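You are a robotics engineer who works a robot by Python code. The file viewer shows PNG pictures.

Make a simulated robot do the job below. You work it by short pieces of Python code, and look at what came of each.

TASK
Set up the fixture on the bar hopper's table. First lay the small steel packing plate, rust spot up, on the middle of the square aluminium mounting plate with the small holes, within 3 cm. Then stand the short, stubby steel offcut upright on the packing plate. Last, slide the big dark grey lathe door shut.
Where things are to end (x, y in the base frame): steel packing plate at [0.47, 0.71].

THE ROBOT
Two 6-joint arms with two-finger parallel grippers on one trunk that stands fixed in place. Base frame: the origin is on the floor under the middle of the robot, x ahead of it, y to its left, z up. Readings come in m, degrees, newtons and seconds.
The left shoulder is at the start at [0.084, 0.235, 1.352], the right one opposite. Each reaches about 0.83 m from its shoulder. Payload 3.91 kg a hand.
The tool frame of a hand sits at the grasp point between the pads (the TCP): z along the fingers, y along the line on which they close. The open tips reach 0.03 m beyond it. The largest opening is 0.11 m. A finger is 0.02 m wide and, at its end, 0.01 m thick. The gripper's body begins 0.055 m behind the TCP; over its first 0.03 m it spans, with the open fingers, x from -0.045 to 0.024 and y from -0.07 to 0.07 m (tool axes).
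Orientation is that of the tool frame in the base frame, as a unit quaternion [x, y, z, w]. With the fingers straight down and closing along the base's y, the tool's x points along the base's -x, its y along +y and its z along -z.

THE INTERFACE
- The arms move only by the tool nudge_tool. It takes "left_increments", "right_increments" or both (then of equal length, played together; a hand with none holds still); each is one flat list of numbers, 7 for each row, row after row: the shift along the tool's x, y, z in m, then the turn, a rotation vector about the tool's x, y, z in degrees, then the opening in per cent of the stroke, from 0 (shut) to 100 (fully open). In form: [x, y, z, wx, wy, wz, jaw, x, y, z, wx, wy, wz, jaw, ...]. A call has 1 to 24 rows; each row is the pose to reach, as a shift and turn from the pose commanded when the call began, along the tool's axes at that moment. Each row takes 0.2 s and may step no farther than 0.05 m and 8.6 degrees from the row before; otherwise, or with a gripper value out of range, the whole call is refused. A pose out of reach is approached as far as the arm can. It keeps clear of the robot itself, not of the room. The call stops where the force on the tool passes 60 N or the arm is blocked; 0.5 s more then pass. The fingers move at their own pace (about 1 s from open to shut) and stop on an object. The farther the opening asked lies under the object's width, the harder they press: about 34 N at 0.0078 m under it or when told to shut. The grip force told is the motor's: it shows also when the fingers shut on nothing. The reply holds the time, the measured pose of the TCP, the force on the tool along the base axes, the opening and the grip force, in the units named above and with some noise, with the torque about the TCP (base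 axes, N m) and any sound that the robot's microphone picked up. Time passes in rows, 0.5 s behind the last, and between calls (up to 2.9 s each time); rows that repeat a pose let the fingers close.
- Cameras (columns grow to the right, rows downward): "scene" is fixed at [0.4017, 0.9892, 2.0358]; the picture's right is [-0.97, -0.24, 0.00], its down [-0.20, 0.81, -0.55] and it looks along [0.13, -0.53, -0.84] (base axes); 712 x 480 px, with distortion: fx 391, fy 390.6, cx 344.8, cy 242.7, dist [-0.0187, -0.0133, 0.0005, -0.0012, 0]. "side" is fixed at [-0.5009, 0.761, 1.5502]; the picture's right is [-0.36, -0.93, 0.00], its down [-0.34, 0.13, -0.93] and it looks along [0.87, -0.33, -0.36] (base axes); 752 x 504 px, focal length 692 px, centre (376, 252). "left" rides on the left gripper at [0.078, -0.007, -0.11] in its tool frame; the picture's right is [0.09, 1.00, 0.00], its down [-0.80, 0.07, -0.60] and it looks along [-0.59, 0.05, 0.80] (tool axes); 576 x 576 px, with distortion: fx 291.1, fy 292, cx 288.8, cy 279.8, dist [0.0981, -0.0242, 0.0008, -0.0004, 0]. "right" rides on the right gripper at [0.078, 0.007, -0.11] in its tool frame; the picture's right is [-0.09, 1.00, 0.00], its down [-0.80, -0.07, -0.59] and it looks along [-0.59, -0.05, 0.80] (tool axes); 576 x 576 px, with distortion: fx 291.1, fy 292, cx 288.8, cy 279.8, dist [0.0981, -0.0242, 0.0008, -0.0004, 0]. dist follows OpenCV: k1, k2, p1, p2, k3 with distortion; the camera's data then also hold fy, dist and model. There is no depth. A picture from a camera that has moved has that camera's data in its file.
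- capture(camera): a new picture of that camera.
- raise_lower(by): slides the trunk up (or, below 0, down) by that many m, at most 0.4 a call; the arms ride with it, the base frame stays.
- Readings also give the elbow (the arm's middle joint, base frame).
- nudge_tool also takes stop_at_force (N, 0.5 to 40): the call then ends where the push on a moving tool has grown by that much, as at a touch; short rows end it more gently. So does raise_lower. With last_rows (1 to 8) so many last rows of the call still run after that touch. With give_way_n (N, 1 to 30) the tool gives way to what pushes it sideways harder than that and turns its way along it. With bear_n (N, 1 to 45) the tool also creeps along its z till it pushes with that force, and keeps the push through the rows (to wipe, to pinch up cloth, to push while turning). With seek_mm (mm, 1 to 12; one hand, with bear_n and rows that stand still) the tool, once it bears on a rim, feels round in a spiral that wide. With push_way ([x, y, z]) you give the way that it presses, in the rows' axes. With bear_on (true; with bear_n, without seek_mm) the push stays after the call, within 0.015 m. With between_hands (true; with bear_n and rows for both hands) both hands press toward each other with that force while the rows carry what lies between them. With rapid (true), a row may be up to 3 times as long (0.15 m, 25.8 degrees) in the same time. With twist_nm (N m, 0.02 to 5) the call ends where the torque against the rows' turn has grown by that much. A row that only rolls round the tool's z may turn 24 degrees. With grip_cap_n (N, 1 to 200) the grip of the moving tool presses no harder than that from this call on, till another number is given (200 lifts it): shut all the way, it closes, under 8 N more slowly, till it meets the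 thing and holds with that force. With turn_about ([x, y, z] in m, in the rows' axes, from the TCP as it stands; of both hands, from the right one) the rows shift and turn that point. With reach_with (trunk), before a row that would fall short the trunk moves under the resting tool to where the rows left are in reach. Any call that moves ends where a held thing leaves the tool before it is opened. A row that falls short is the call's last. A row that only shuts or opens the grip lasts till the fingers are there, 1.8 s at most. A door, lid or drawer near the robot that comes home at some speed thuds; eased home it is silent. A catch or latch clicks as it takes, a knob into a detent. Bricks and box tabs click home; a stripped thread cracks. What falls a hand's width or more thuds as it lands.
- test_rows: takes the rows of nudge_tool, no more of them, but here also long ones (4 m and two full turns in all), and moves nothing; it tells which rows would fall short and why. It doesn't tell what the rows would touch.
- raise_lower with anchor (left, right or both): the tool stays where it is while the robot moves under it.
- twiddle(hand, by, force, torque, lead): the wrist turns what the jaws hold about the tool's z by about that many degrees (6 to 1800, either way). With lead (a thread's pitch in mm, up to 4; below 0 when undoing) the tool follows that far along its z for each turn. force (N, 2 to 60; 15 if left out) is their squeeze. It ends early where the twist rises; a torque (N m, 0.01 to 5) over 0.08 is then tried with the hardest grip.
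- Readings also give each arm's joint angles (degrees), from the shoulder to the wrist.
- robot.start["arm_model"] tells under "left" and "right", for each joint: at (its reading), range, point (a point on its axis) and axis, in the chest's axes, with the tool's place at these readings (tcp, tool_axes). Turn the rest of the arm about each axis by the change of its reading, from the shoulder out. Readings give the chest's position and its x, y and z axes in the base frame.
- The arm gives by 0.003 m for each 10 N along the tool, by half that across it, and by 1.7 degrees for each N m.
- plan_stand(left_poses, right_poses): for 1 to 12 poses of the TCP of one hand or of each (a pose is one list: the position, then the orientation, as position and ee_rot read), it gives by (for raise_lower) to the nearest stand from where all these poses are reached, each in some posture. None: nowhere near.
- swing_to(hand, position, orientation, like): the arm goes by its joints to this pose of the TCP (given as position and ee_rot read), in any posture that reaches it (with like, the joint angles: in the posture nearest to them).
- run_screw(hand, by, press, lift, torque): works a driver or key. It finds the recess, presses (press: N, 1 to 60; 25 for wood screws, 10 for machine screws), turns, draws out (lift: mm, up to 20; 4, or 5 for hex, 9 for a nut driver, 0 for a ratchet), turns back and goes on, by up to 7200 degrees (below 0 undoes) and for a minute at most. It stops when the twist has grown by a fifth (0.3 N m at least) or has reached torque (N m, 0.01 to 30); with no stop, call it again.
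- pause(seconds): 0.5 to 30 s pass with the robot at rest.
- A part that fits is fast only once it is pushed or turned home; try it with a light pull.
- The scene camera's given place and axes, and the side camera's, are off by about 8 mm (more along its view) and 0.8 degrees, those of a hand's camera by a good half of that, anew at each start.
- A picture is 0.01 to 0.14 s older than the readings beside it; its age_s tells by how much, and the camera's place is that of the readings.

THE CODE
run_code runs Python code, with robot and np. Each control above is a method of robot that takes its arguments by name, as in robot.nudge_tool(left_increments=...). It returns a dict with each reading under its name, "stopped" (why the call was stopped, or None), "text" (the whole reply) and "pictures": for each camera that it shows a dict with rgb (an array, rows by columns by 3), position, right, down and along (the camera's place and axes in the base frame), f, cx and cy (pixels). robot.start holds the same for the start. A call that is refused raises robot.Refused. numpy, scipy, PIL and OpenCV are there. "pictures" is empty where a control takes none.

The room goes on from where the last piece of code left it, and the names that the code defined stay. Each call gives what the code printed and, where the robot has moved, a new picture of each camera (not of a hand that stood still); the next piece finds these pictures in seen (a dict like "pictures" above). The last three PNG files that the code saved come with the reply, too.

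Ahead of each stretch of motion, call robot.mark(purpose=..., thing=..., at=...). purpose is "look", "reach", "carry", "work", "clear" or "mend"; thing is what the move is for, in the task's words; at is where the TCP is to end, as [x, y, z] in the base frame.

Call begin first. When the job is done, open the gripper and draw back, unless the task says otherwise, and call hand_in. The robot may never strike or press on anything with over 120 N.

Request:
begin()

```text
The code runs in /workdir/runs/start0.
clock: 0.0
left_position: [0.3503, 0.4158, 1.4038]
left_ee_rot: [0.0, 1.0, 0.0, -0.001]
left_ft_force: [-0.5, -0.1, -0.9]
left_moment: [-0.01, 0.01, 0.01]
left_grip_width: 0.1102
left_grasp_force: 0.0
left_joint angles: [13.1, 132.2, 0.0, 110.2, 134.0, -88.7, 18.1]
left_elbow: [0.0639, 0.4952, 1.5861]
right_position: [0.3969, -0.5626, 1.2829]
right_ee_rot: [0.0, 1.0, 0.0, 0.0]
right_ft_force: [0.3, -0.1, 0.7]
right_moment: [0.0, 0.01, -0.01]
right_grip_width: 0.1099
right_grasp_force: 0.1
right_joint angles: [-4.1, 114.0, 0.0, 93.4, 113.8, -84.6, 2.1]
right_elbow: [0.1022, -0.5548, 1.4894]
trunk travel left (down, up): [-0.847, 0.093]
chest position: [0.0033, -0.0008, 1.352]
chest axes: [[1.0, 0.0, -0.0023], [0.0, 1.0, 0.0005], [0.0023, -0.0005, 1.0]]
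at 0 s; pictures: scene, right, left, side
```

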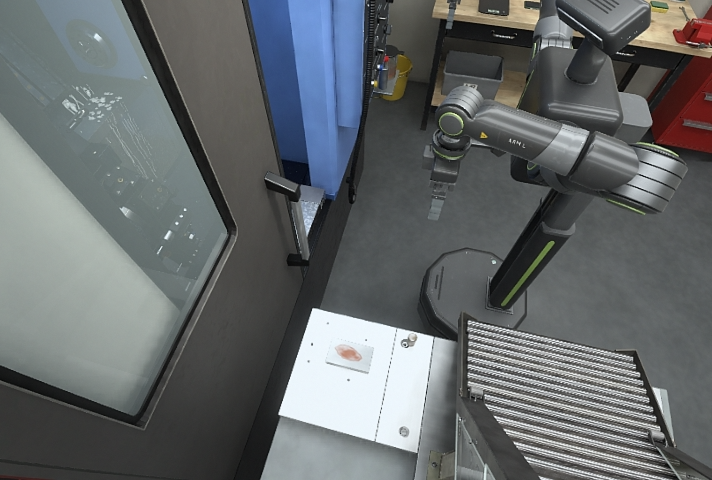

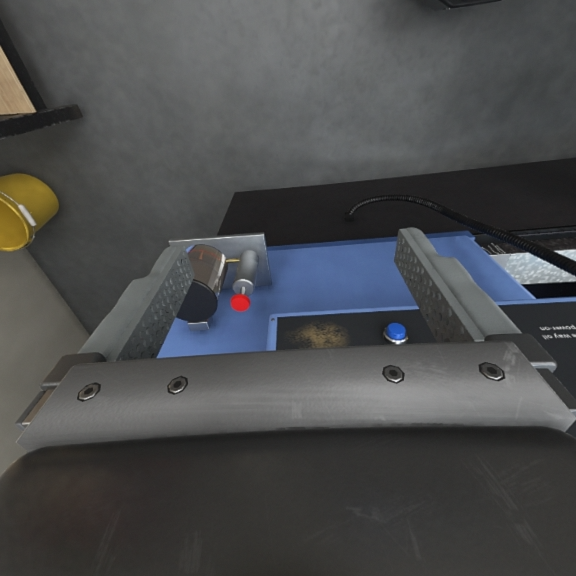

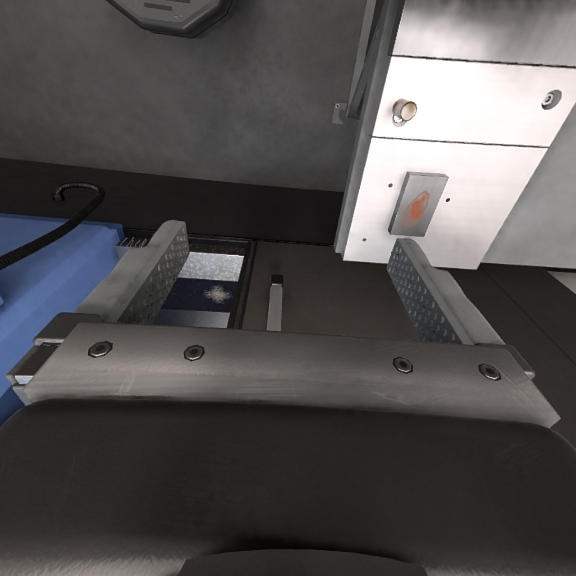

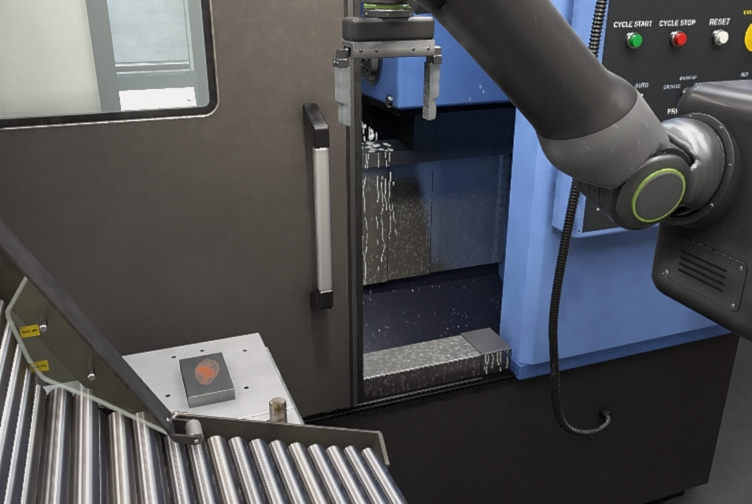

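```python
import cv2, json
from PIL import Image
from scipy.spatial.transform import Rotation as R
S=robot.start
print(S.keys())
for k,p in S['pictures'].items():
    print(k,{a:b for a,b in p.items() if a!='rgb'})
print(S['arm_model'])
def crop(p,x0,y0,x1,y1,s,name):
    im=Image.fromarray(p['rgb'] if isinstance(p,dict) else p).crop((x0,y0,x1,y1)).resize((int((x1-x0)*s),int((y1-y0)*s)),Image.BICUBIC); im.save(name)
P=S['pictures']
crop(P['scene'],260,290,460,470,5,'a.png')
crop(P['left'],330,40,576,286,4,'b.png')
crop(P['side'],110,310,330,450,5,'c.png')
```

```text
dict_keys(['stopped', 'text', 'clock', 'left_position', 'left_ee_rot', 'left_ft_force', 'left_moment', 'left_grip_width', 'left_grasp_force', 'left_joint angles', 'left_elbow', 'right_position', 'right_ee_rot', 'right_ft_force', 'right_moment', 'right_grip_width', 'right_grasp_force', 'right_joint angles', 'right_elbow', 'trunk travel left (down, up)', 'chest position', 'chest axes', 'pictures', 'arm_model'])
scene {'position': array([0.4017, 0.9892, 2.0358]), 'right': array([-0.9703, -0.242 ,  0.    ]), 'down': array([-0.2025,  0.812 , -0.5474]), 'along': array([ 0.1324, -0.5312, -0.8369]), 'f': 391.0, 'cx': 344.8, 'cy': 242.7, 'fy': 390.6, 'dist': array([-0.0187, -0.0133,  0.0005, -0.0012,  0.    ]), 'model': 'radial', 'age_s': 0.048}
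right {'position': array([ 0.3189, -0.556 ,  1.3927]), 'right': array([0.0874, 0.9961, 0.0013]), 'down': array([ 0.8013, -0.0711,  0.5941]), 'along': array([ 0.5919, -0.0509, -0.8044]), 'f': 291.1, 'cx': 288.8, 'cy': 279.8, 'fy': 292.0, 'dist': array([ 0.0981, -0.0242,  0.0008, -0.0004,  0.    ]), 'model': 'radial', 'age_s': 0.052}
left {'position': array([0.2727, 0.4112, 1.5131]), 'right': array([-0.0876,  0.9961,  0.0018]), 'down': array([0.8008, 0.0695, 0.5949]), 'along': array([ 0.5924,  0.0536, -0.8038]), 'f': 291.1, 'cx': 288.8, 'cy': 279.8, 'fy': 292.0, 'dist': array([ 0.0981, -0.0242,  0.0008, -0.0004,  0.    ]), 'model': 'radial', 'age_s': 0.043}
side {'position': array([-0.5009,  0.761 ,  1.5502]), 'right': array([-0.3559, -0.9345,  0.    ]), 'down': array([-0.3408,  0.1298, -0.9311]), 'along': array([ 0.8702, -0.3314, -0.3647]), 'f': 692.4, 'cx': 376.0, 'cy': 252.0, 'age_s': 0.025}
{'left': {'at': [13.14, 132.21, 0.0, 110.22, 134.05, -88.7, 18.05], 'range': [[-66.0, 170.0], [-23.0, 147.0], [0.0, 0.0], [2.0, 144.0], [-164.0, 164.0], [-115.0, 115.0], [-172.0, 172.0]], 'point': [[0.0768, 0.1657, 0.0003], [0.0808, 0.2356, 0.0007], [0.0695, 0.3137, 0.0699], [0.0625, 0.4949, 0.2359], [0.1554, 0.4797, 0.2481], [0.3429, 0.4186, 0.2443], [0.3431, 0.4186, 0.1893]], 'axis': [[0.0006, -0.969, -0.2469], [0.9733, -0.0561, 0.2226], [0.0, 0.0, 0.0], [0.2027, 0.6657, -0.7181], [-0.9506, 0.3099, 0.019], [-0.3099, -0.9508, -0.0008], [-0.0037, 0.0004, 1.0]], 'slides': [False, False, False, False, False, False, False], 'tcp': [0.3436, 0.4185, 0.0543], 'tool_axes': [[-1.0, 0.0, -0.0037], [0.0, 1.0, -0.0004], [0.0037, -0.0004, -1.0]]}, 'right': {'at': [-4.05, 114.03, 0.0, 93.42, 113.8, -84.6, 2.13], 'range': [[-66.0, 170.0], [-23.0, 147.0], [0.0, 0.0], [2.0, 144.0], [-164.0, 164.0],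 [-115.0, 115.0], [-172.0, 172.0]], 'point': [[0.0768, -0.1643, 0.0004], [0.0756, -0.2343, 0.0005], [0.0768, -0.3302, 0.0433], [0.0994, -0.5543, 0.1418], [0.1932, -0.5691, 0.1414], [0.3894, -0.5618, 0.1236], [0.3896, -0.5618, 0.0686]], 'axis': [[-0.0006, -0.9688, 0.2479], [-0.9977, 0.0175, 0.0661], [0.0, 0.0, 0.0], [0.0675, 0.4071, 0.9109], [0.9952, 0.0371, -0.0903], [0.0373, -0.9993, 0.0008], [0.0039, -0.0007, -1.0]], 'slides': [False, False, False, False, False, False, False], 'tcp': [0.3902, -0.5619, -0.0664], 'tool_axes': [[-1.0, -0.0001, -0.0039], [-0.0001, 1.0, -0.0007], [0.0039, -0.0007, -1.0]]}}
at 0 s; pictures: a.png, b.png, c.png
```

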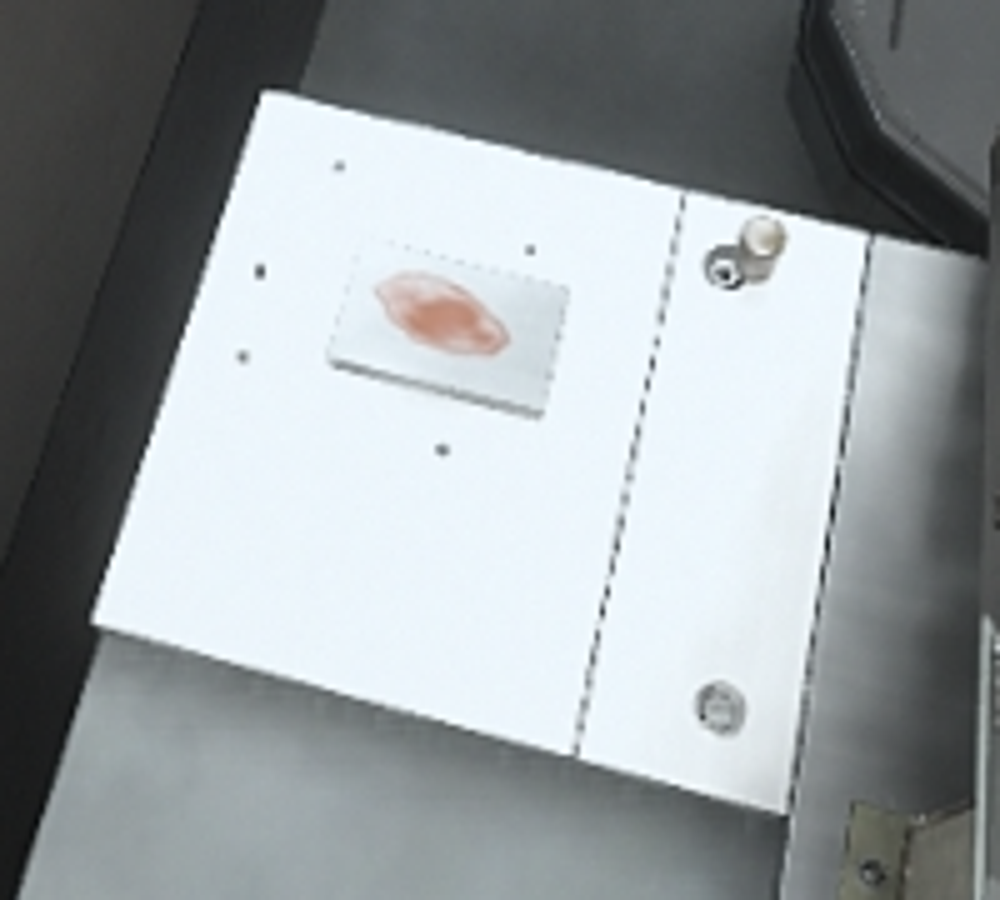

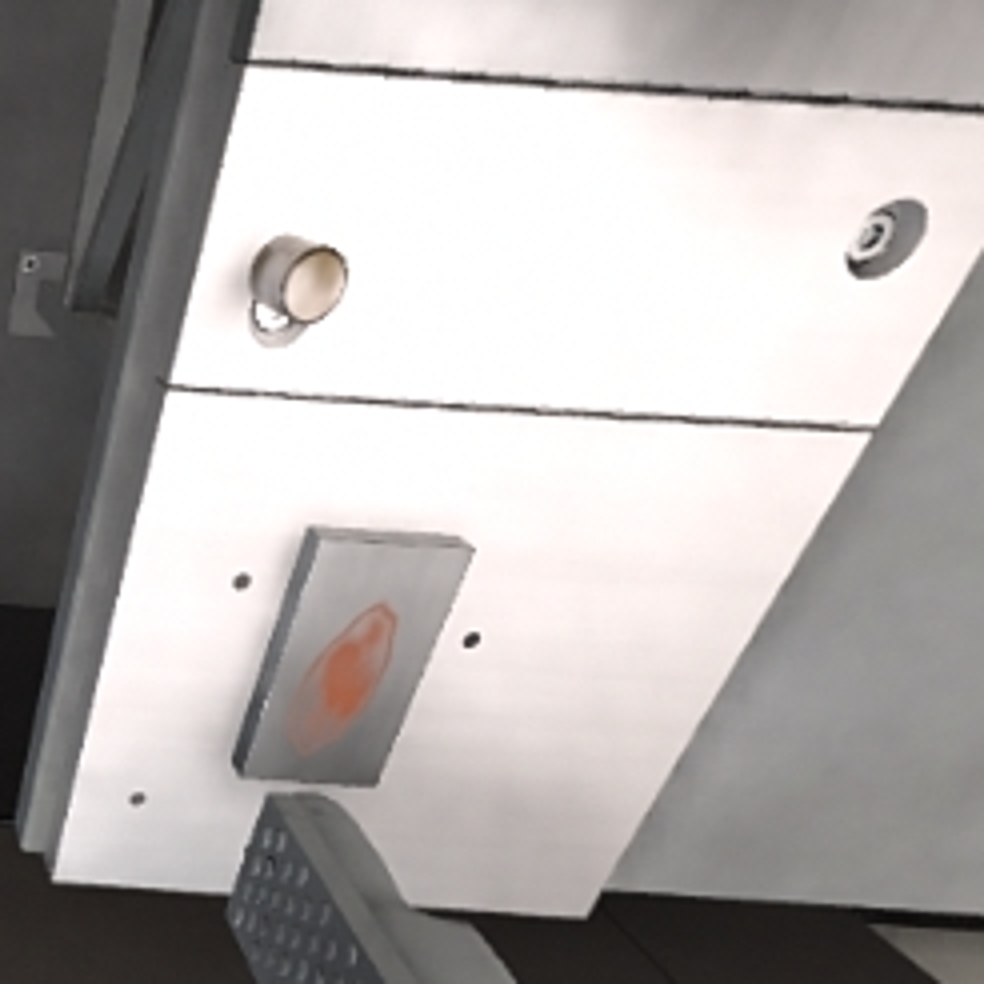

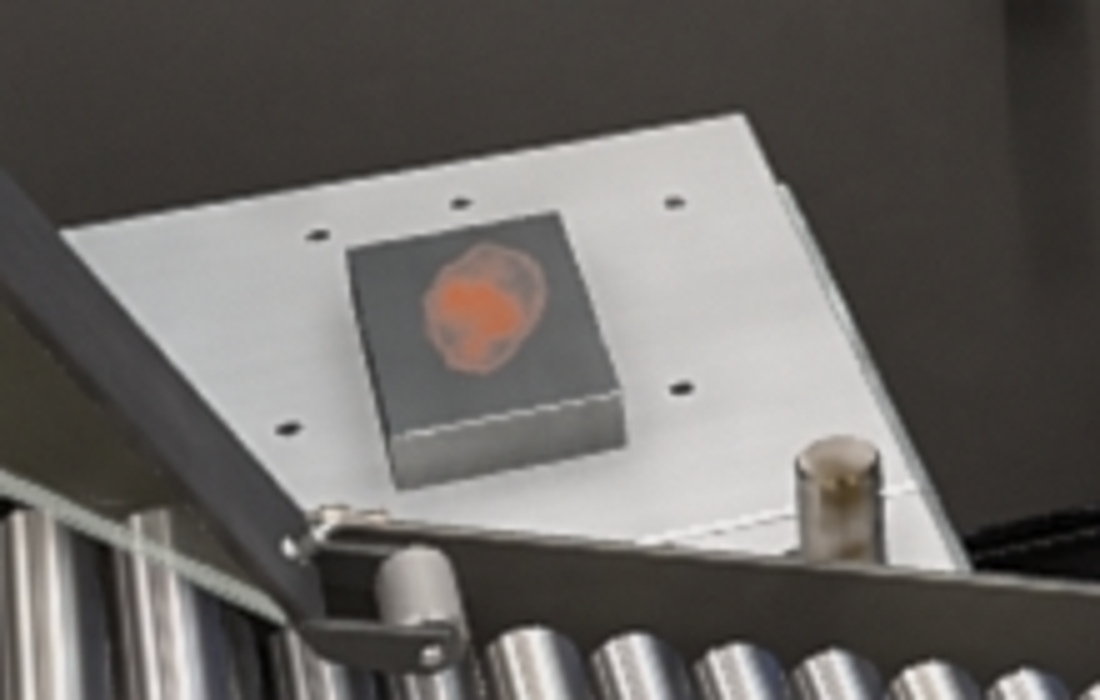

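```python
def Kd(p):
    return np.array([[p['f'],0,p['cx']],[0,p.get('fy',p['f']),p['cy']],[0,0,1.]]), np.array(p.get('dist',np.zeros(5)),float)
def ray(p,uv):
    K,d=Kd(p)
    n=cv2.undistortPointsIter(np.array([[uv]],float),K,d,None,None,(3,100,1e-9))[0,0]
    v=n[0]*np.array(p['right'])+n[1]*np.array(p['down'])+np.array(p['along'])
    return np.array(p['position']),v/np.linalg.norm(v)
def proj(p,X):
    K,d=Kd(p); X=np.atleast_2d(X)-p['position']
    c=np.stack([X@p['right'],X@p['down'],X@p['along']],1)
    return cv2.projectPoints(c,np.zeros(3),np.zeros(3),K,d)[0][:,0]
def tri(obs):
    A=np.zeros((3,3));b=np.zeros(3)
    for p,uv in obs:
        o,v=ray(p,uv);M=np.eye(3)-np.outer(v,v);A+=M;b+=M@o
    X=np.linalg.solve(A,b)
    return X,[np.round(proj(p,X)[0]-uv,1) for p,uv in obs]
def onz(p,uv,z):
    o,v=ray(p,uv);return o+v*(z-o[2])/v[2]
cs={'scene':(260,290,5),'left':(330,40,4),'side':(110,310,5)}
def uc(k,uv,c=None):
    x0,y0,s=c or cs[k]; return np.array([x0+uv[0]/s-0.5,y0+uv[1]/s-0.5])
pts={'A':dict(scene=(570,288),left=(316,540),side=(620,391)),
'B':dict(scene=(543,408),left=(474,547),side=(392,438)),
'C':dict(scene=(329,357),left=(379,786),side=(346,249)),
'D':dict(scene=(363,238),left=(243,777),side=(558,211)),
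'Ab':dict(left=(307,526),side=(626,444)),
'Bb':dict(left=(461,534),side=(398,490)),
'H1':dict(scene=(531,250),left=(242,581),side=(681,388)),
'H2':dict(scene=(442,450),left=(472,640),side=(288,429)),
'H3':dict(scene=(339,166),left=(138,798),side=(675,202)),
'H4':dict(scene=(260,271),side=(461,203)),
'H5':dict(scene=(243,356),side=(318,235)),
'M1':dict(scene=(263,90),left=(54,881),side=(742,113)),
'M2':dict(scene=(92,622),left=(587,917)),
'M3':dict(scene=(685,191),left=(168,384)),
'M4':dict(scene=(577,756),left=(874,429)),
'O':dict(scene=(764,236),left=(315,285),side=(838,459)),
}
obs={n:{k:uc(k,uv) for k,uv in d.items()} for n,d in pts.items()}
for n,d in obs.items():
    X,e=tri([(P[k],uv) for k,uv in d.items()]);print(n,X.round(4),e)
crop(P['scene'],230,130,380,300,6,'a.png')
crop(P['left'],140,210,340,340,5,'b.png')
crop(P['side'],270,70,560,430,3,'c.png')
```

```text
A [0.4128 0.6376 0.9818] [array([-1.6,  1. ]), array([ 1.6, -2.6]), array([ 3.2, -1.7])]
B [0.4122 0.7052 0.9816] [array([-1.3,  1.3]), array([ 1. , -2.1]), array([ 3. , -1.9])]
C [0.5284 0.7067 0.9828] [array([-0.9,  1.4]), array([ 0.2, -1.4]), array([ 2.3, -2. ])]
D [0.5281 0.6386 0.9834] [array([-1. ,  1.3]), array([ 0.2, -1.5]), array([ 2.3, -2. ])]
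Ab [0.4184 0.641  0.9572] [array([0.2, 0.2]), array([0.3, 0.1])]
Bb [0.4168 0.7095 0.9584] [array([-0.1, -0. ]), array([-0.1, -0.1])]
H1 [0.4379 0.6162 0.9641] [array([-1.4,  1.3]), array([ 0.7, -2.4]), array([ 2.7, -2.2])]
H2 [0.4598 0.7335 0.9617] [array([-1.1,  1. ]), array([ 0.8, -1.7]), array([ 2.3, -1.6])]
H3 [0.554  0.5956 0.965 ] [array([-0.8,  1.8]), array([-0.1, -1.1]), array([ 2.6, -2.3])]
H4 [0.5793 0.6646 0.9632] [array([-0.2,  1.6]), array([ 2.5, -1.3])]
H5 [0.5746 0.7125 0.963 ] [array([-0.2,  1.7]), array([ 2.5, -1.2])]
M1 [0.6091 0.5614 0.9656] [array([-0.5,  1.9]), array([-0.4, -0.7]), array([ 2.2, -2.2])]
M2 [0.6103 0.8575 0.9651] [array([-0. , -0.1]), array([ 0.1, -0.1])]
M3 [0.36   0.5587 0.973 ] [array([-1. , -0.6]), array([ 1.1, -2.1])]
M4 [0.3609 0.8575 0.9631] [array([-1.3, -0.8]), array([ 1.9, -2.3])]
O [0.3169 0.5932 1.0074] [array([-2. ,  1.1]), array([ 1.3, -4.4]), array([ 2.6, -2.3])]
at 0 s; pictures: a.png, b.png, c.png
```

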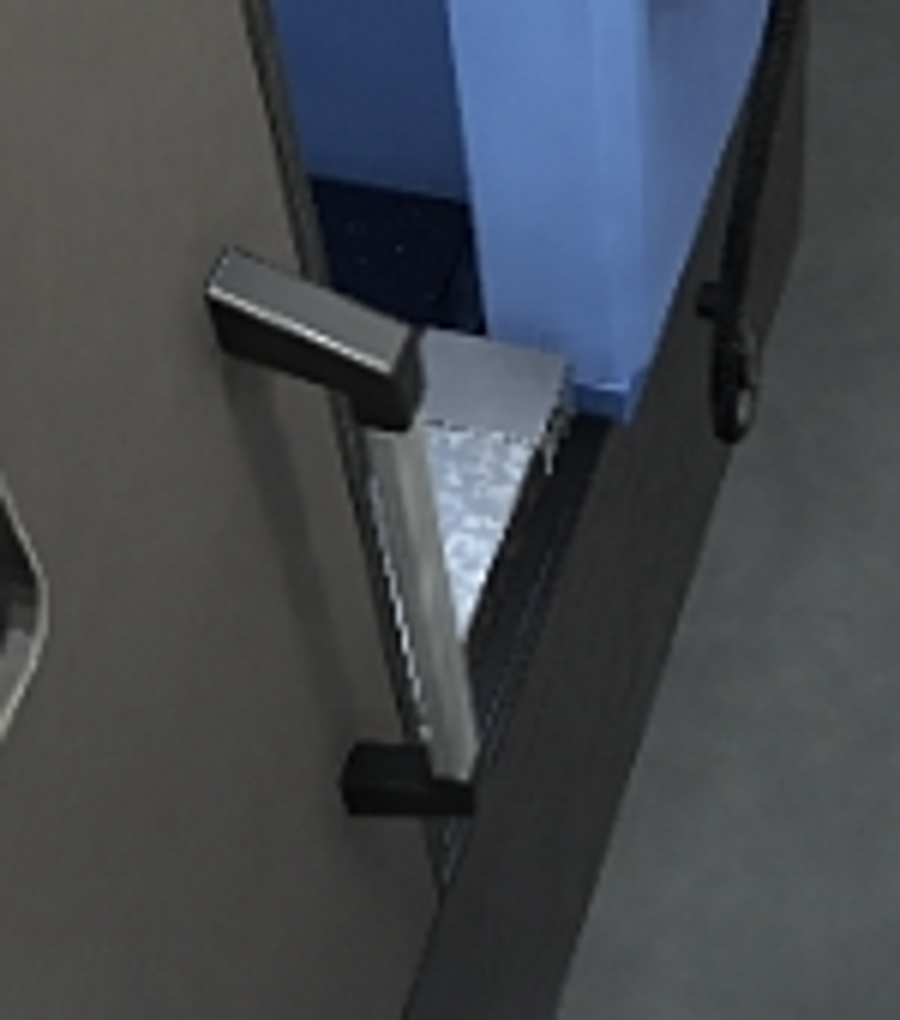

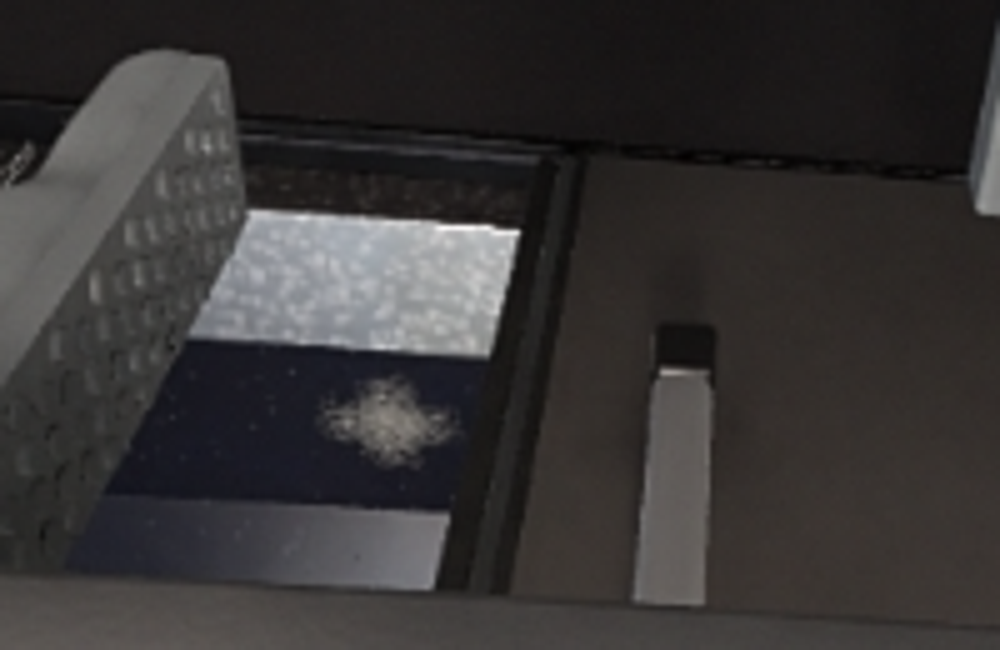

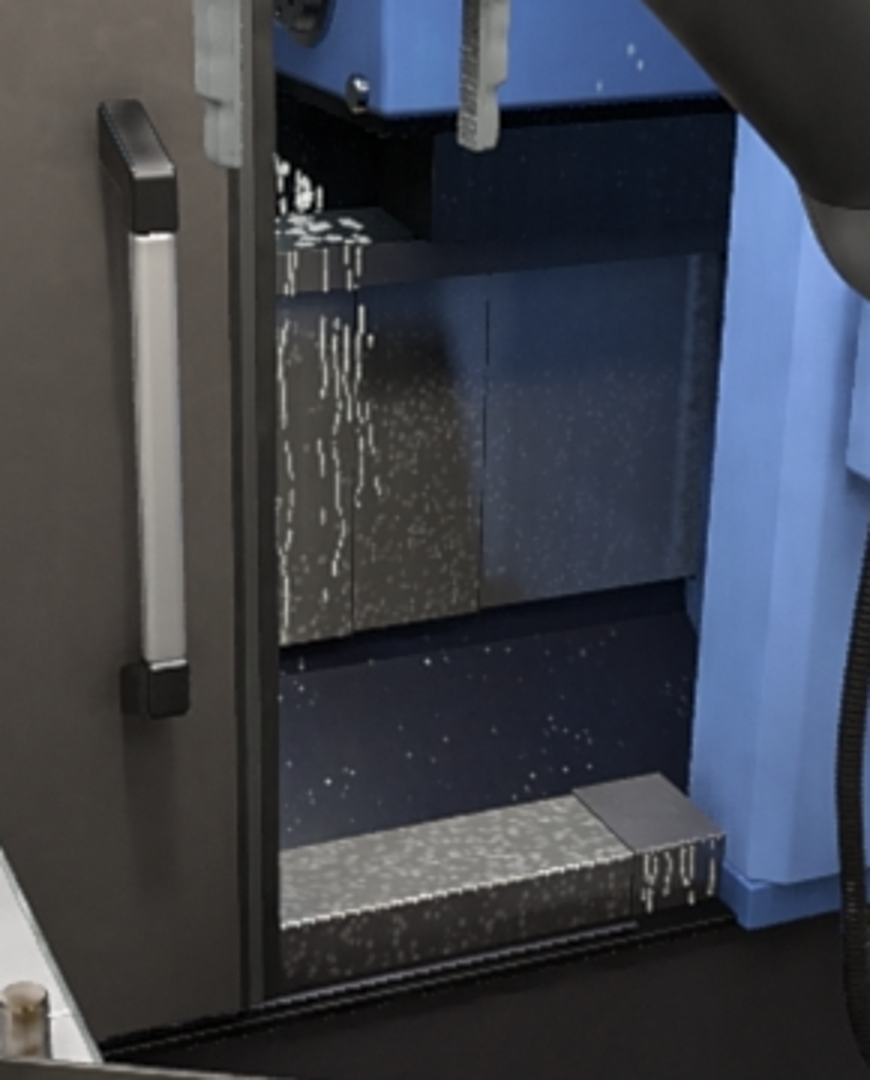

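```python
cs2={'scene':(230,130,6),'left':(140,210,5),'side':(270,70,3)}
pts2={'hb+':dict(scene=(468,781),left=(711,374),side=(147,662)),
'hb-':dict(left=(657,372),side=(186,659)),
'ht+':dict(scene=(410,432),side=(136,237)),
'htw+':dict(scene=(207,291),side=(101,103)),
'htw-':dict(scene=(230,249),side=(137,99)),
'dc':dict(left=(585,157),side=(245,1010)),
'sill':dict(scene=(568,355),side=(724,832)),
'sill2':dict(scene=(533,441),side=(634,852)),
'blue':dict(scene=(627,422),side=(748,929)),
}
for n,d in pts2.items():
    obs[n]={k:uc(k,uv,cs2[k]) for k,uv in d.items()}
    X,e=tri([(P[k],uv) for k,uv in obs[n].items()]);print(n,X.round(4),e)
def over(p,Xs,box,s,name):
    x0,y0,x1,y1=box
    im=np.array(Image.fromarray(p['rgb']).crop(box).resize((int((x1-x0)*s),int((y1-y0)*s)),Image.BICUBIC))
    for uv in proj(p,np.array(Xs)):
        cv2.drawMarker(im,(int((uv[0]+.5-x0)*s),int((uv[1]+.5-y0)*s)),(255,0,0),cv2.MARKER_CROSS,10,1)
    Image.fromarray(im).save(name)
T=np.array(S['left_position'])
tips=[T+[dx,dy,-0.03] for dx in(-.01,.01) for dy in (-.065,-.055,.055,.065)]
over(P['scene'],tips,(400,140,490,230),10,'a.png')
over(P['side'],tips,(320,30,460,140),7,'b.png')
over(P['left'],tips,(130,190,450,320),3.5,'c.png')
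```

```text
hb+ [0.66   0.4304 1.0053] [array([-0.5,  2. ]), array([-0. , -0.2]), array([ 2.7, -2. ])]
hb- [0.6692 0.4071 0.9954] [array([0.1, 0. ]), array([0.1, 0. ])]
ht+ [0.6636 0.427  1.2786] [array([-0.8,  2.8]), array([ 3.2, -2.5])]
htw+ [0.7405 0.4259 1.3442] [array([-0.7,  2.4]), array([ 2.5, -2. ])]
htw- [0.7388 0.4036 1.3456] [array([-0.7,  2.4]), array([ 2.4, -2. ])]
dc [0.7472 0.3467 0.6663] [array([-0.4, -0.3]), array([-0.7, -0.2])]
sill [ 0.764  -0.0791  0.7304] [array([-0.7,  2.3]), array([ 3.4, -2.7])]
sill2 [0.7675 0.0009 0.7262] [array([-0.6,  2.3]), array([ 3.4, -2.7])]
blue [ 0.7217 -0.0813  0.6637] [array([-0.6,  2.3]), array([ 3.4, -2.8])]
at 0 s; pictures: a.png, b.png, c.png
```

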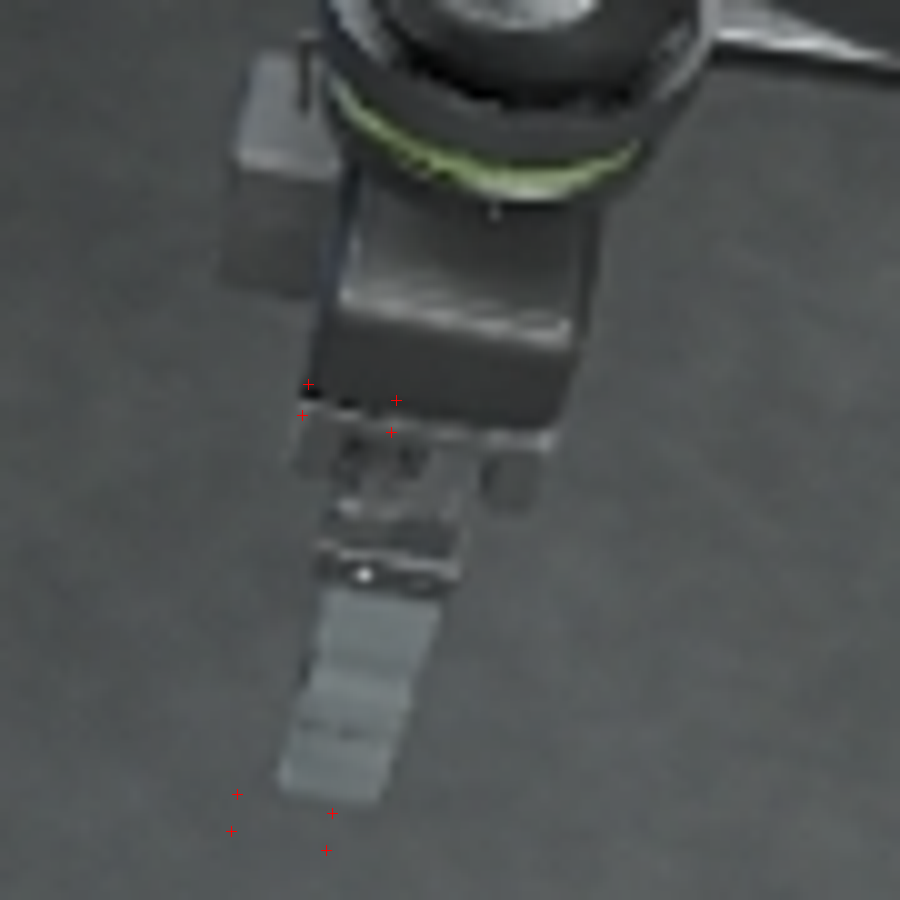

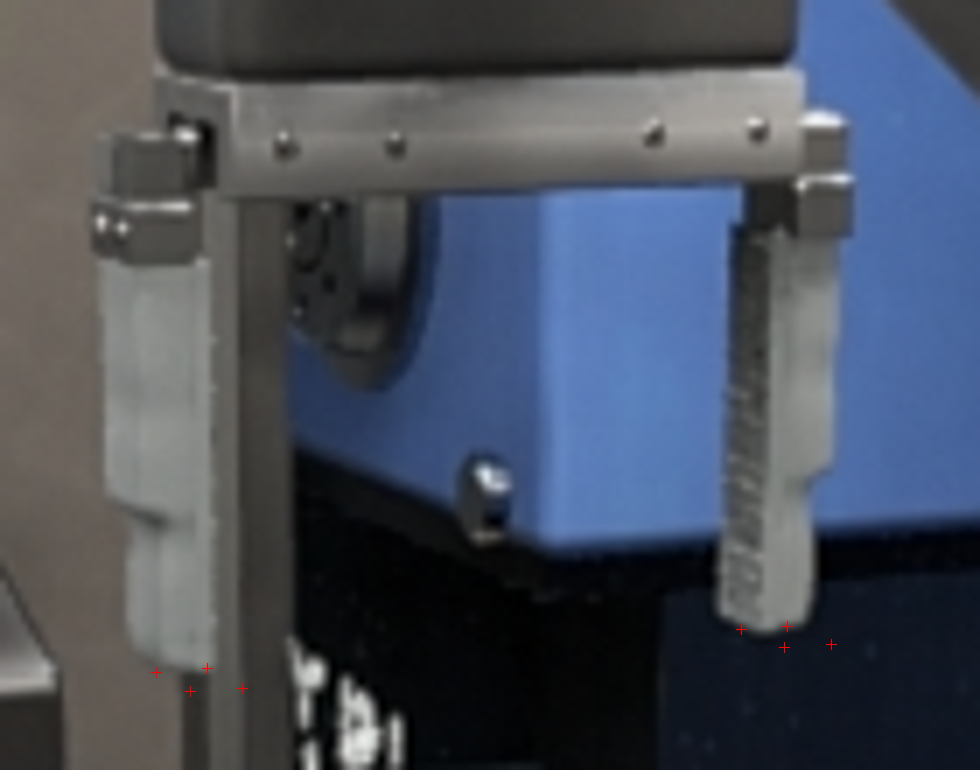

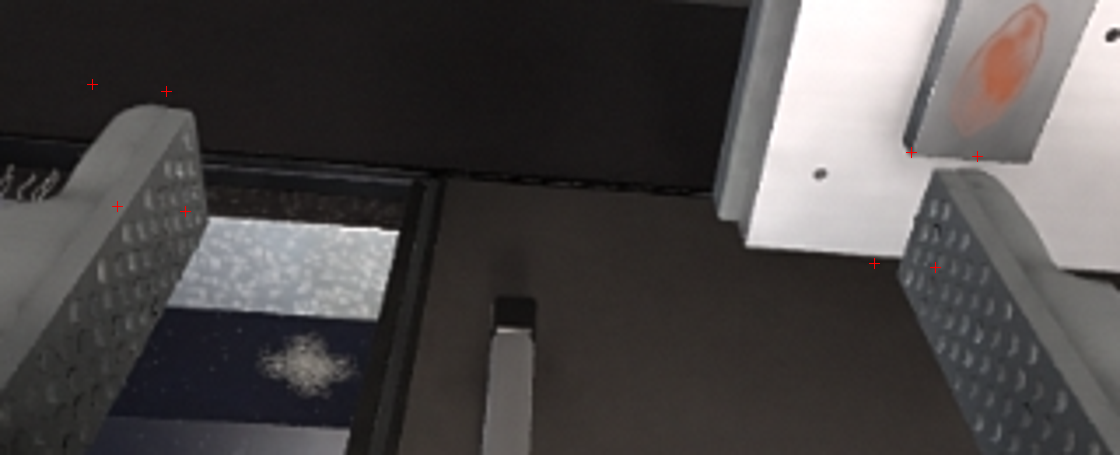

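```python
from scipy.optimize import least_squares
def corr(p,d):
    q=dict(p); M=np.stack([p['right'],p['down'],p['along']],1)
    u,_,vt=np.linalg.svd(M);M=u@vt
    q['position']=np.array(p['position'])+M@d[:3]
    M2=M@R.from_rotvec(d[3:]).as_matrix()
    q['right'],q['down'],q['along']=M2.T
    return q
views={'scene':('scene',P['scene']),'left':('left',P['left']),'side':('side',P['side'])}
known=[('left',T+[-.01,-.055,-.03],uc(0,(192,108),(130,190,3.5)),2.),('left',T+[.01,-.055,-.03],uc(0,(209,215),(130,190,3.5)),2.),
('left',T+[-.01,.055,-.03],uc(0,(934,168),(130,190,3.5)),2.),('left',T+[.01,.055,-.03],uc(0,(899,273),(130,190,3.5)),2.),
('scene',T+[0,.063,-.029],uc(0,(327,795),(400,140,10)),1.),
('side',T+[0,.06,-.03],uc(0,(172,663),(320,30,7)),1.),('side',T+[0,-.06,-.03],uc(0,(764,623),(320,30,7)),1.)]
cams=['scene','side','left']
level=[['A','B','C','D'],['H1','H2','H3','H4','H5','M1','M2','M3','M4','Ab','Bb']]
def BA(show=True):
    names=list(obs)
    X0=[tri([(views[k][1],uv) for k,uv in obs[n].items()])[0] for n in names]
    def unpack(x):
        D={c:x[6*i:6*i+6] for i,c in enumerate(cams)}
        return D,dict(zip(names,x[18:].reshape(-1,3)))
    def f(x):
        D,X=unpack(x);V={k:corr(p,D[c]) for k,(c,p) in views.items()};r=[]
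        for k in V:
            ns=[n for n in names if k in obs[n]]
            if ns: r+=list(((proj(V[k],np.array([X[n] for n in ns]))-np.array([obs[n][k] for n in ns]))/0.5).ravel())
        for k,Xk,uv,s in known: r+=list((proj(V[k],Xk)[0]-uv)/s)
        for c in cams:
            s=0.55 if c=='left' else 1
            r+=list(D[c][:3]/(np.array([.005,.005,.009])*s))+list(D[c][3:]/(np.radians(.5)*s))
        for L in level:
            z=np.array([X[n][2] for n in L]);r+=list((z-z.mean())/0.0005)
        return np.array(r)
    s=least_squares(f,np.r_[np.zeros(18),np.ravel(X0)],loss='soft_l1',x_scale=0.01)
    D,X=unpack(s.x)
    if show:
        print('cost',s.cost,len(s.fun))
        for c in cams: print(c,(D[c][:3]*1000).round(1),np.degrees(D[c][3:]).round(2))
        for n in names: print(n,X[n].round(4))
    return D,X
D,X=BA()
print(np.mean([X[n] for n in 'ABCD'],0), np.mean([X['M%d'%i] for i in (1,2,3,4)],0))
crop(P['scene'],400,280,712,480,4,'a.png')
crop(P['side'],0,200,420,504,3,'b.png')
crop(P['side'],480,0,752,450,2.5,'c.png')
```

```text
cost 14.561835512454532 167
scene [ 0.4  0.2 15.2] [-0.46 -0.5  -0.07]
side [ 2.9  0.  -1.4] [-0.2   0.11 -0.01]
left [-2.7 -1.2 -0.8] [ 0.12 -0.26  0.02]
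A [0.4182 0.6371 0.9708]
B [0.4171 0.7052 0.9708]
C [0.5347 0.7065 0.971 ]
D [0.5348 0.6378 0.9709]
Ab [0.4179 0.6372 0.9516]
Bb [0.4169 0.7061 0.9519]
H1 [0.4439 0.6153 0.9515]
H2 [0.4648 0.7333 0.9514]
H3 [0.5613 0.5946 0.9516]
H4 [0.5874 0.664  0.9515]
H5 [0.5826 0.7123 0.9515]
M1 [0.6171 0.5597 0.9516]
M2 [0.6169 0.8609 0.9515]
M3 [0.365  0.5587 0.9515]
M4 [0.3651 0.8598 0.9515]
O [0.3216 0.5919 0.996 ]
hb+ [0.6695 0.4271 0.9908]
hb- [0.6719 0.401  0.9881]
ht+ [0.67   0.4256 1.2686]
htw+ [0.7459 0.4243 1.335 ]
htw- [0.7444 0.4018 1.3362]
dc [0.7503 0.3386 0.6551]
sill [ 0.7793 -0.0888  0.7058]
sill2 [ 0.7825 -0.0073  0.7022]
blue [ 0.7374 -0.0916  0.6372]
[0.47619416 0.6716643  0.97088272] [0.49103595 0.70975769 0.95151623]
at 0 s; pictures: a.png, b.png, c.png
```

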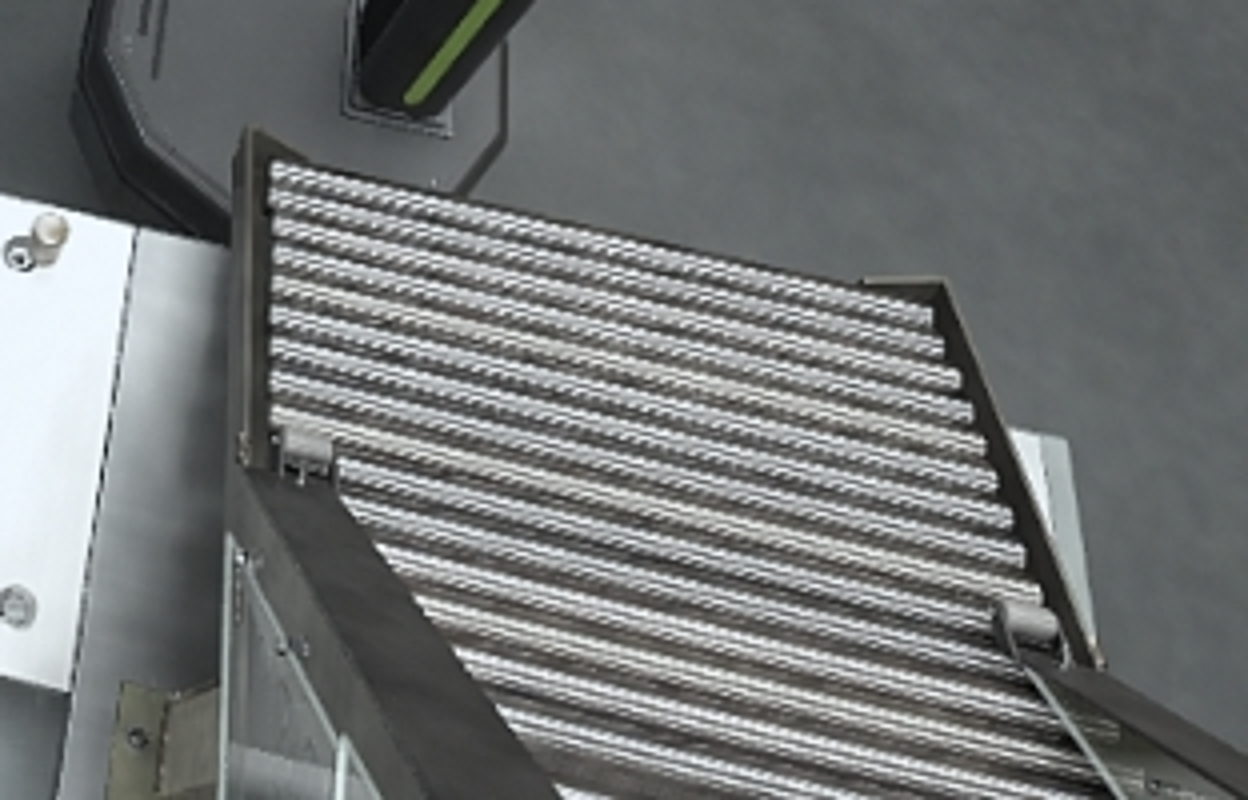

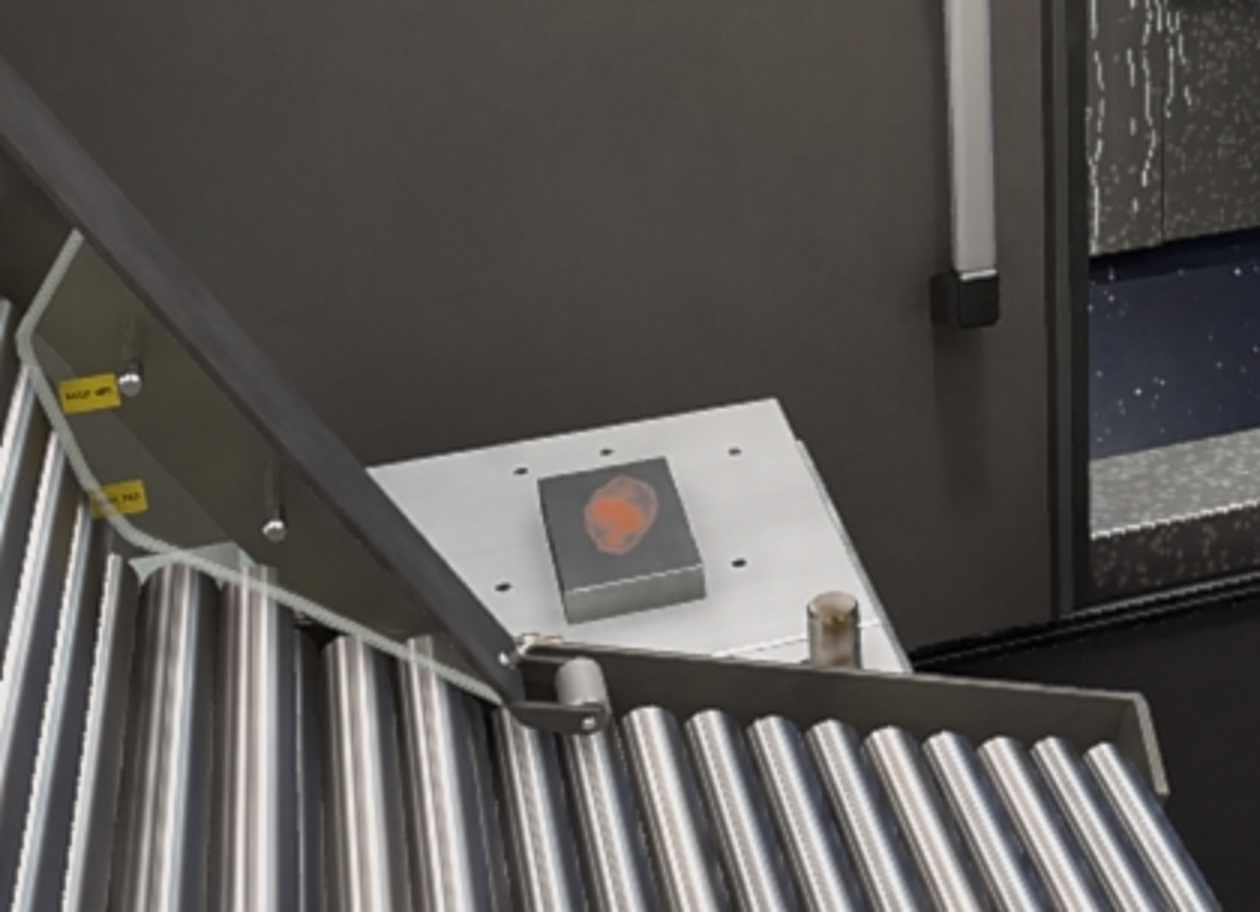

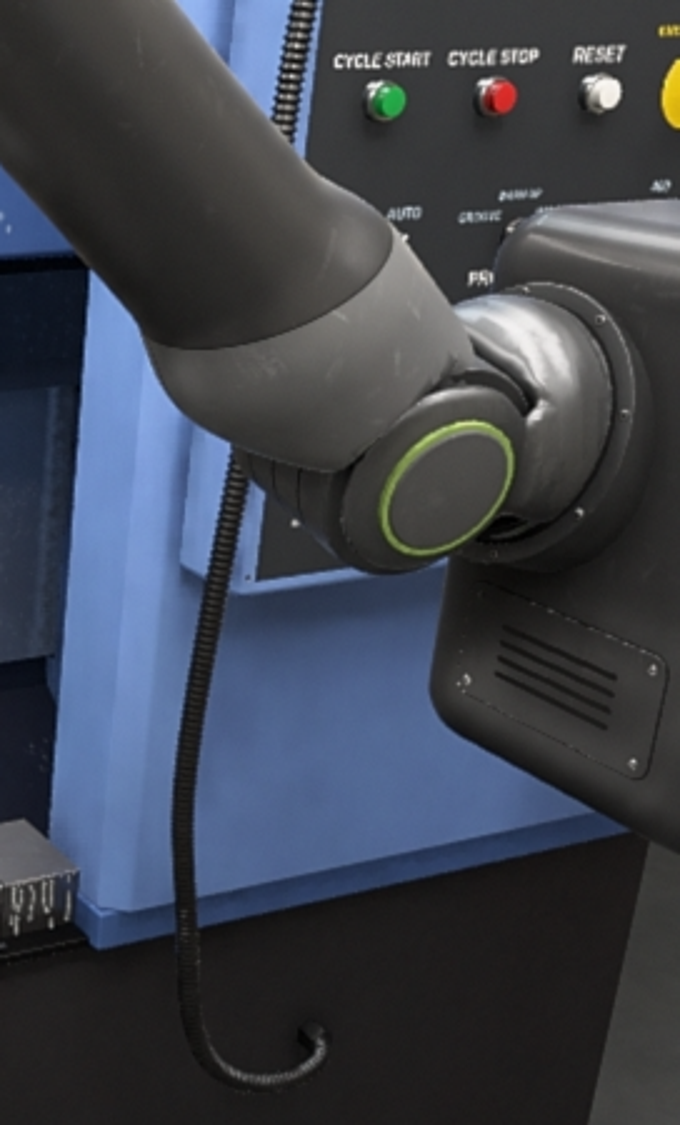

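```python
V={k:corr(p,D[c]) for k,(c,p) in views.items()}
for n,a,b in [('corner',(250,127),(1140,694)),('pivot',(245,450),(525,640)),('roller',(335,447),(590,722)),('bar0',(272,170),(1102,755)),('pin',(285,650),(275,528))]:
    print(n,tri([(V['scene'],uc(0,a,(400,280,4))),(V['side'],uc(0,b,(0,200,3)))]))
def onx(p,uv,x):
    o,v=ray(p,uv);return o+v*(x-o[0])/v[0]
print(onx(V['side'],uc(0,(0,55),(0,200,3)),0.2))
AM=S['arm_model']
def fk(q,hand='left',chest=None,axes=None):
    m=AM[hand];chest=np.array(S['chest position'] if chest is None else chest);C=np.array(S['chest axes'] if axes is None else axes).T
    Rm=np.eye(3);t=np.zeros(3);ps=[]
    for i in range(7):
        p=np.array(m['point'][i]);a=np.array(m['axis'][i])
        ps.append(Rm@p+t)
        if np.linalg.norm(a)<.5: continue
        Ri=R.from_rotvec(a/np.linalg.norm(a)*np.radians(q[i]-m['at'][i])).as_matrix()
        t=t+Rm@(p-Ri@p);Rm=Rm@Ri
    return chest+C@(Rm@m['tcp']+t),C@Rm@np.array(m['tool_axes']).T,np.array([chest+C@p for p in ps])
def ik(pos,Rot,q0,hand='left',chest=None):
    rg=np.array(AM[hand]['range'],float);idx=[0,1,3,4,5,6]
    def full(x): q=np.zeros(7);q[idx]=x;return q
    def f(x):
        p,M,_=fk(full(x),hand,chest);return np.r_[p-pos,0.3*(Rot.inv()*R.from_matrix(M)).as_rotvec()]
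    s=least_squares(f,np.clip(np.array(q0)[idx],rg[idx,0]+.01,rg[idx,1]-.01),bounds=(rg[idx,0],rg[idx,1]))
    return full(s.x),np.linalg.norm(s.fun)
q0=S['left_joint angles'];print(fk(q0))
Rd=R.from_quat([0,1,0,0])
for pos,yaw in [([.476,.672,1.1],0),([.476,.672,.985],0),([.476,.71,.985],0),([.322,.592,1.0],0),([.476,.71,1.02],0)]:
    q,e=ik(np.array(pos),R.from_euler('z',yaw,degrees=True)*Rd,q0);print(pos,q.round(1),round(e,4));print(fk(q)[2][3:].round(3))
print(robot.plan_stand(left_poses=[[.476,.672,.985,0,1,0,0],[.476,.71,.985,0,1,0,0],[.322,.592,1,0,1,0,0]]))
```

```text
corner (array([0.19825341, 0.48615366, 1.00161532]), [array([ 0.1, -0.5]), array([-0.9,  0.6])])
pivot (array([0.20034147, 0.73256442, 1.09089345]), [array([-0.,  1.]), array([ 1.8, -0.9])])
roller (array([0.14881993, 0.71618766, 1.08471137]), [array([-0. ,  0.7]), array([ 1.4, -0.7])])
bar0 (array([0.17837823, 0.51040702, 0.99099719]), [array([ 0. , -0.2]), array([-0.4,  0.3])])
pin (array([0.18840802, 0.82663602, 1.16068204]), [array([-0.2, -7.6]), array([-13.7,   4.8])])
[0.2        0.86856517 1.34065885]
(array([0.34713781, 0.41793314, 1.40557541]), array([[-1.00000798e+00, -1.23981704e-03,  1.21638680e-03],
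       [-1.23635369e-03,  9.99999201e-01,  6.89951600e-04],
       [-1.21724003e-03,  6.88441998e-04, -1.00000872e+00]]), array([[0.08010069, 0.16489985, 1.35220621],
       [0.08408982, 0.23480034, 1.35262926],
       [0.07298603, 0.31287602, 1.42188866],
       [0.06645748, 0.49402037, 1.58796908],
       [0.15939681, 0.47885293, 1.59990928],
       [0.34690965, 0.41782605, 1.59557709],
       [0.34697304, 0.41788599, 1.54057664]]))
[0.476, 0.672, 1.1] [  30.8   64.1    0.    54.6   54.3 -101.7  -24.4] 0.0
[[0.222 0.539 1.243]
 [0.3   0.592 1.25 ]
 [0.476 0.672 1.29 ]
 [0.476 0.672 1.235]]
[0.476, 0.672, 0.985] [ 29.1  55.4   0.   42.5  48.  -88.2 -30.6] 0.0
[[0.234 0.512 1.198]
 [0.306 0.572 1.181]
 [0.476 0.672 1.175]
 [0.476 0.672 1.12 ]]
[0.476, 0.71, 0.985] [ 41.6  55.6   0.   18.3  42.2 -80.8 -44.1] 0.0
[[0.281 0.503 1.236]
 [0.336 0.575 1.207]
 [0.476 0.71  1.175]
 [0.476 0.71  1.12 ]]
[0.322, 0.592, 1.0] [-17.8  76.9   0.   95.   76.1 -73.9   0.5] 0.0
[[0.045 0.575 1.275]
 [0.133 0.594 1.245]
 [0.322 0.592 1.19 ]
 [0.322 0.592 1.135]]
[0.476, 0.71, 1.02] [ 37.9  58.3   0.   29.3  45.2 -87.8 -39.4] 0.0
[[0.261 0.515 1.235]
 [0.324 0.585 1.218]
 [0.476 0.71  1.21 ]
 [0.476 0.71  1.155]]
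{'stopped': None, 'text': 'by: None', 'by': None, 'pictures': {}}
at 0 s; pictures: scene, side
```

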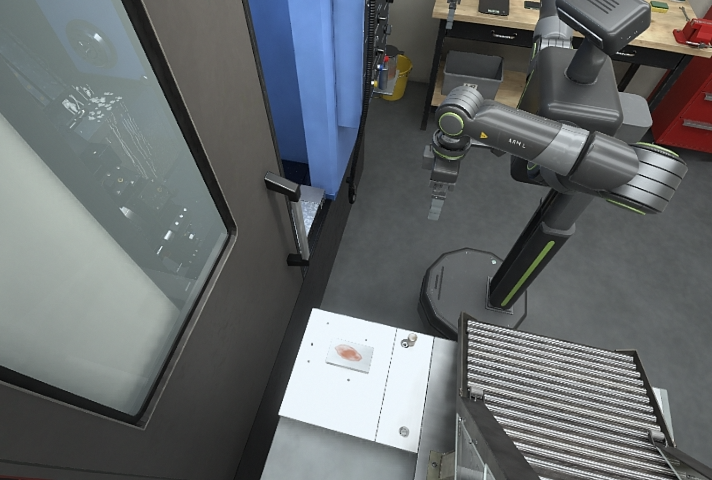

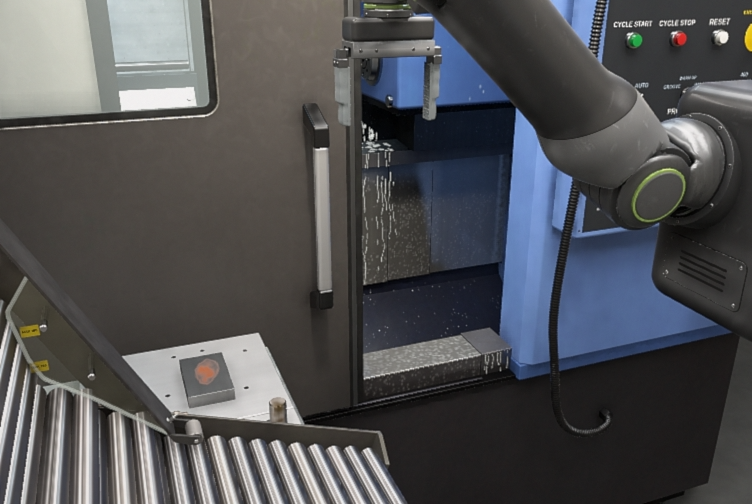

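```python
cmdP=np.array(S['left_position']);cmdR=R.from_quat(S['left_ee_rot'])
def rows(poses,P0=None,R0=None):
    P0=cmdP if P0 is None else P0;R0=cmdR if R0 is None else R0
    out=[]
    for p,r,j in poses:
        out+=list(R0.inv().apply(np.array(p)-P0))+list((R0.inv()*r).as_rotvec(degrees=True))+[float(j)]
    return [float(v) for v in out]
for ps in ([[.476,.672,1.1],[.476,.672,.985],[.475,.71,1.0],[.475,.71,.985],[.475,.71,1.06],[.322,.592,1.08],[.322,.592,1.0],[.322,.592,1.08],[.475,.71,1.02]],):
    print(robot.test_rows(left_increments=rows([(p,Rd,100) for p in ps]))['text'])
    for p in ps: print(p,robot.plan_stand(left_poses=[p+[0,1,0,0]])['text'])
```

```text
left hand would fall short: row 1, 2, 3, 4, 5, 6, 8 (row 1: joint 4 at its end (1 is at the shoulder); short by 0.074 m and 0.0 degrees; another posture of the arm reaches the last pose; with reach_with the robot looks for a place from which the rows are in reach)
[0.476, 0.672, 1.1] by: 0.0
[0.476, 0.672, 0.985] by: -0.1
[0.475, 0.71, 1.0] by: None
[0.475, 0.71, 0.985] by: None
[0.475, 0.71, 1.06] by: None
[0.322, 0.592, 1.08] by: None
[0.322, 0.592, 1.0] by: 0.0
[0.322, 0.592, 1.08] by: None
[0.475, 0.71, 1.02] by: None
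at 0 s; pictures: scene, side
```

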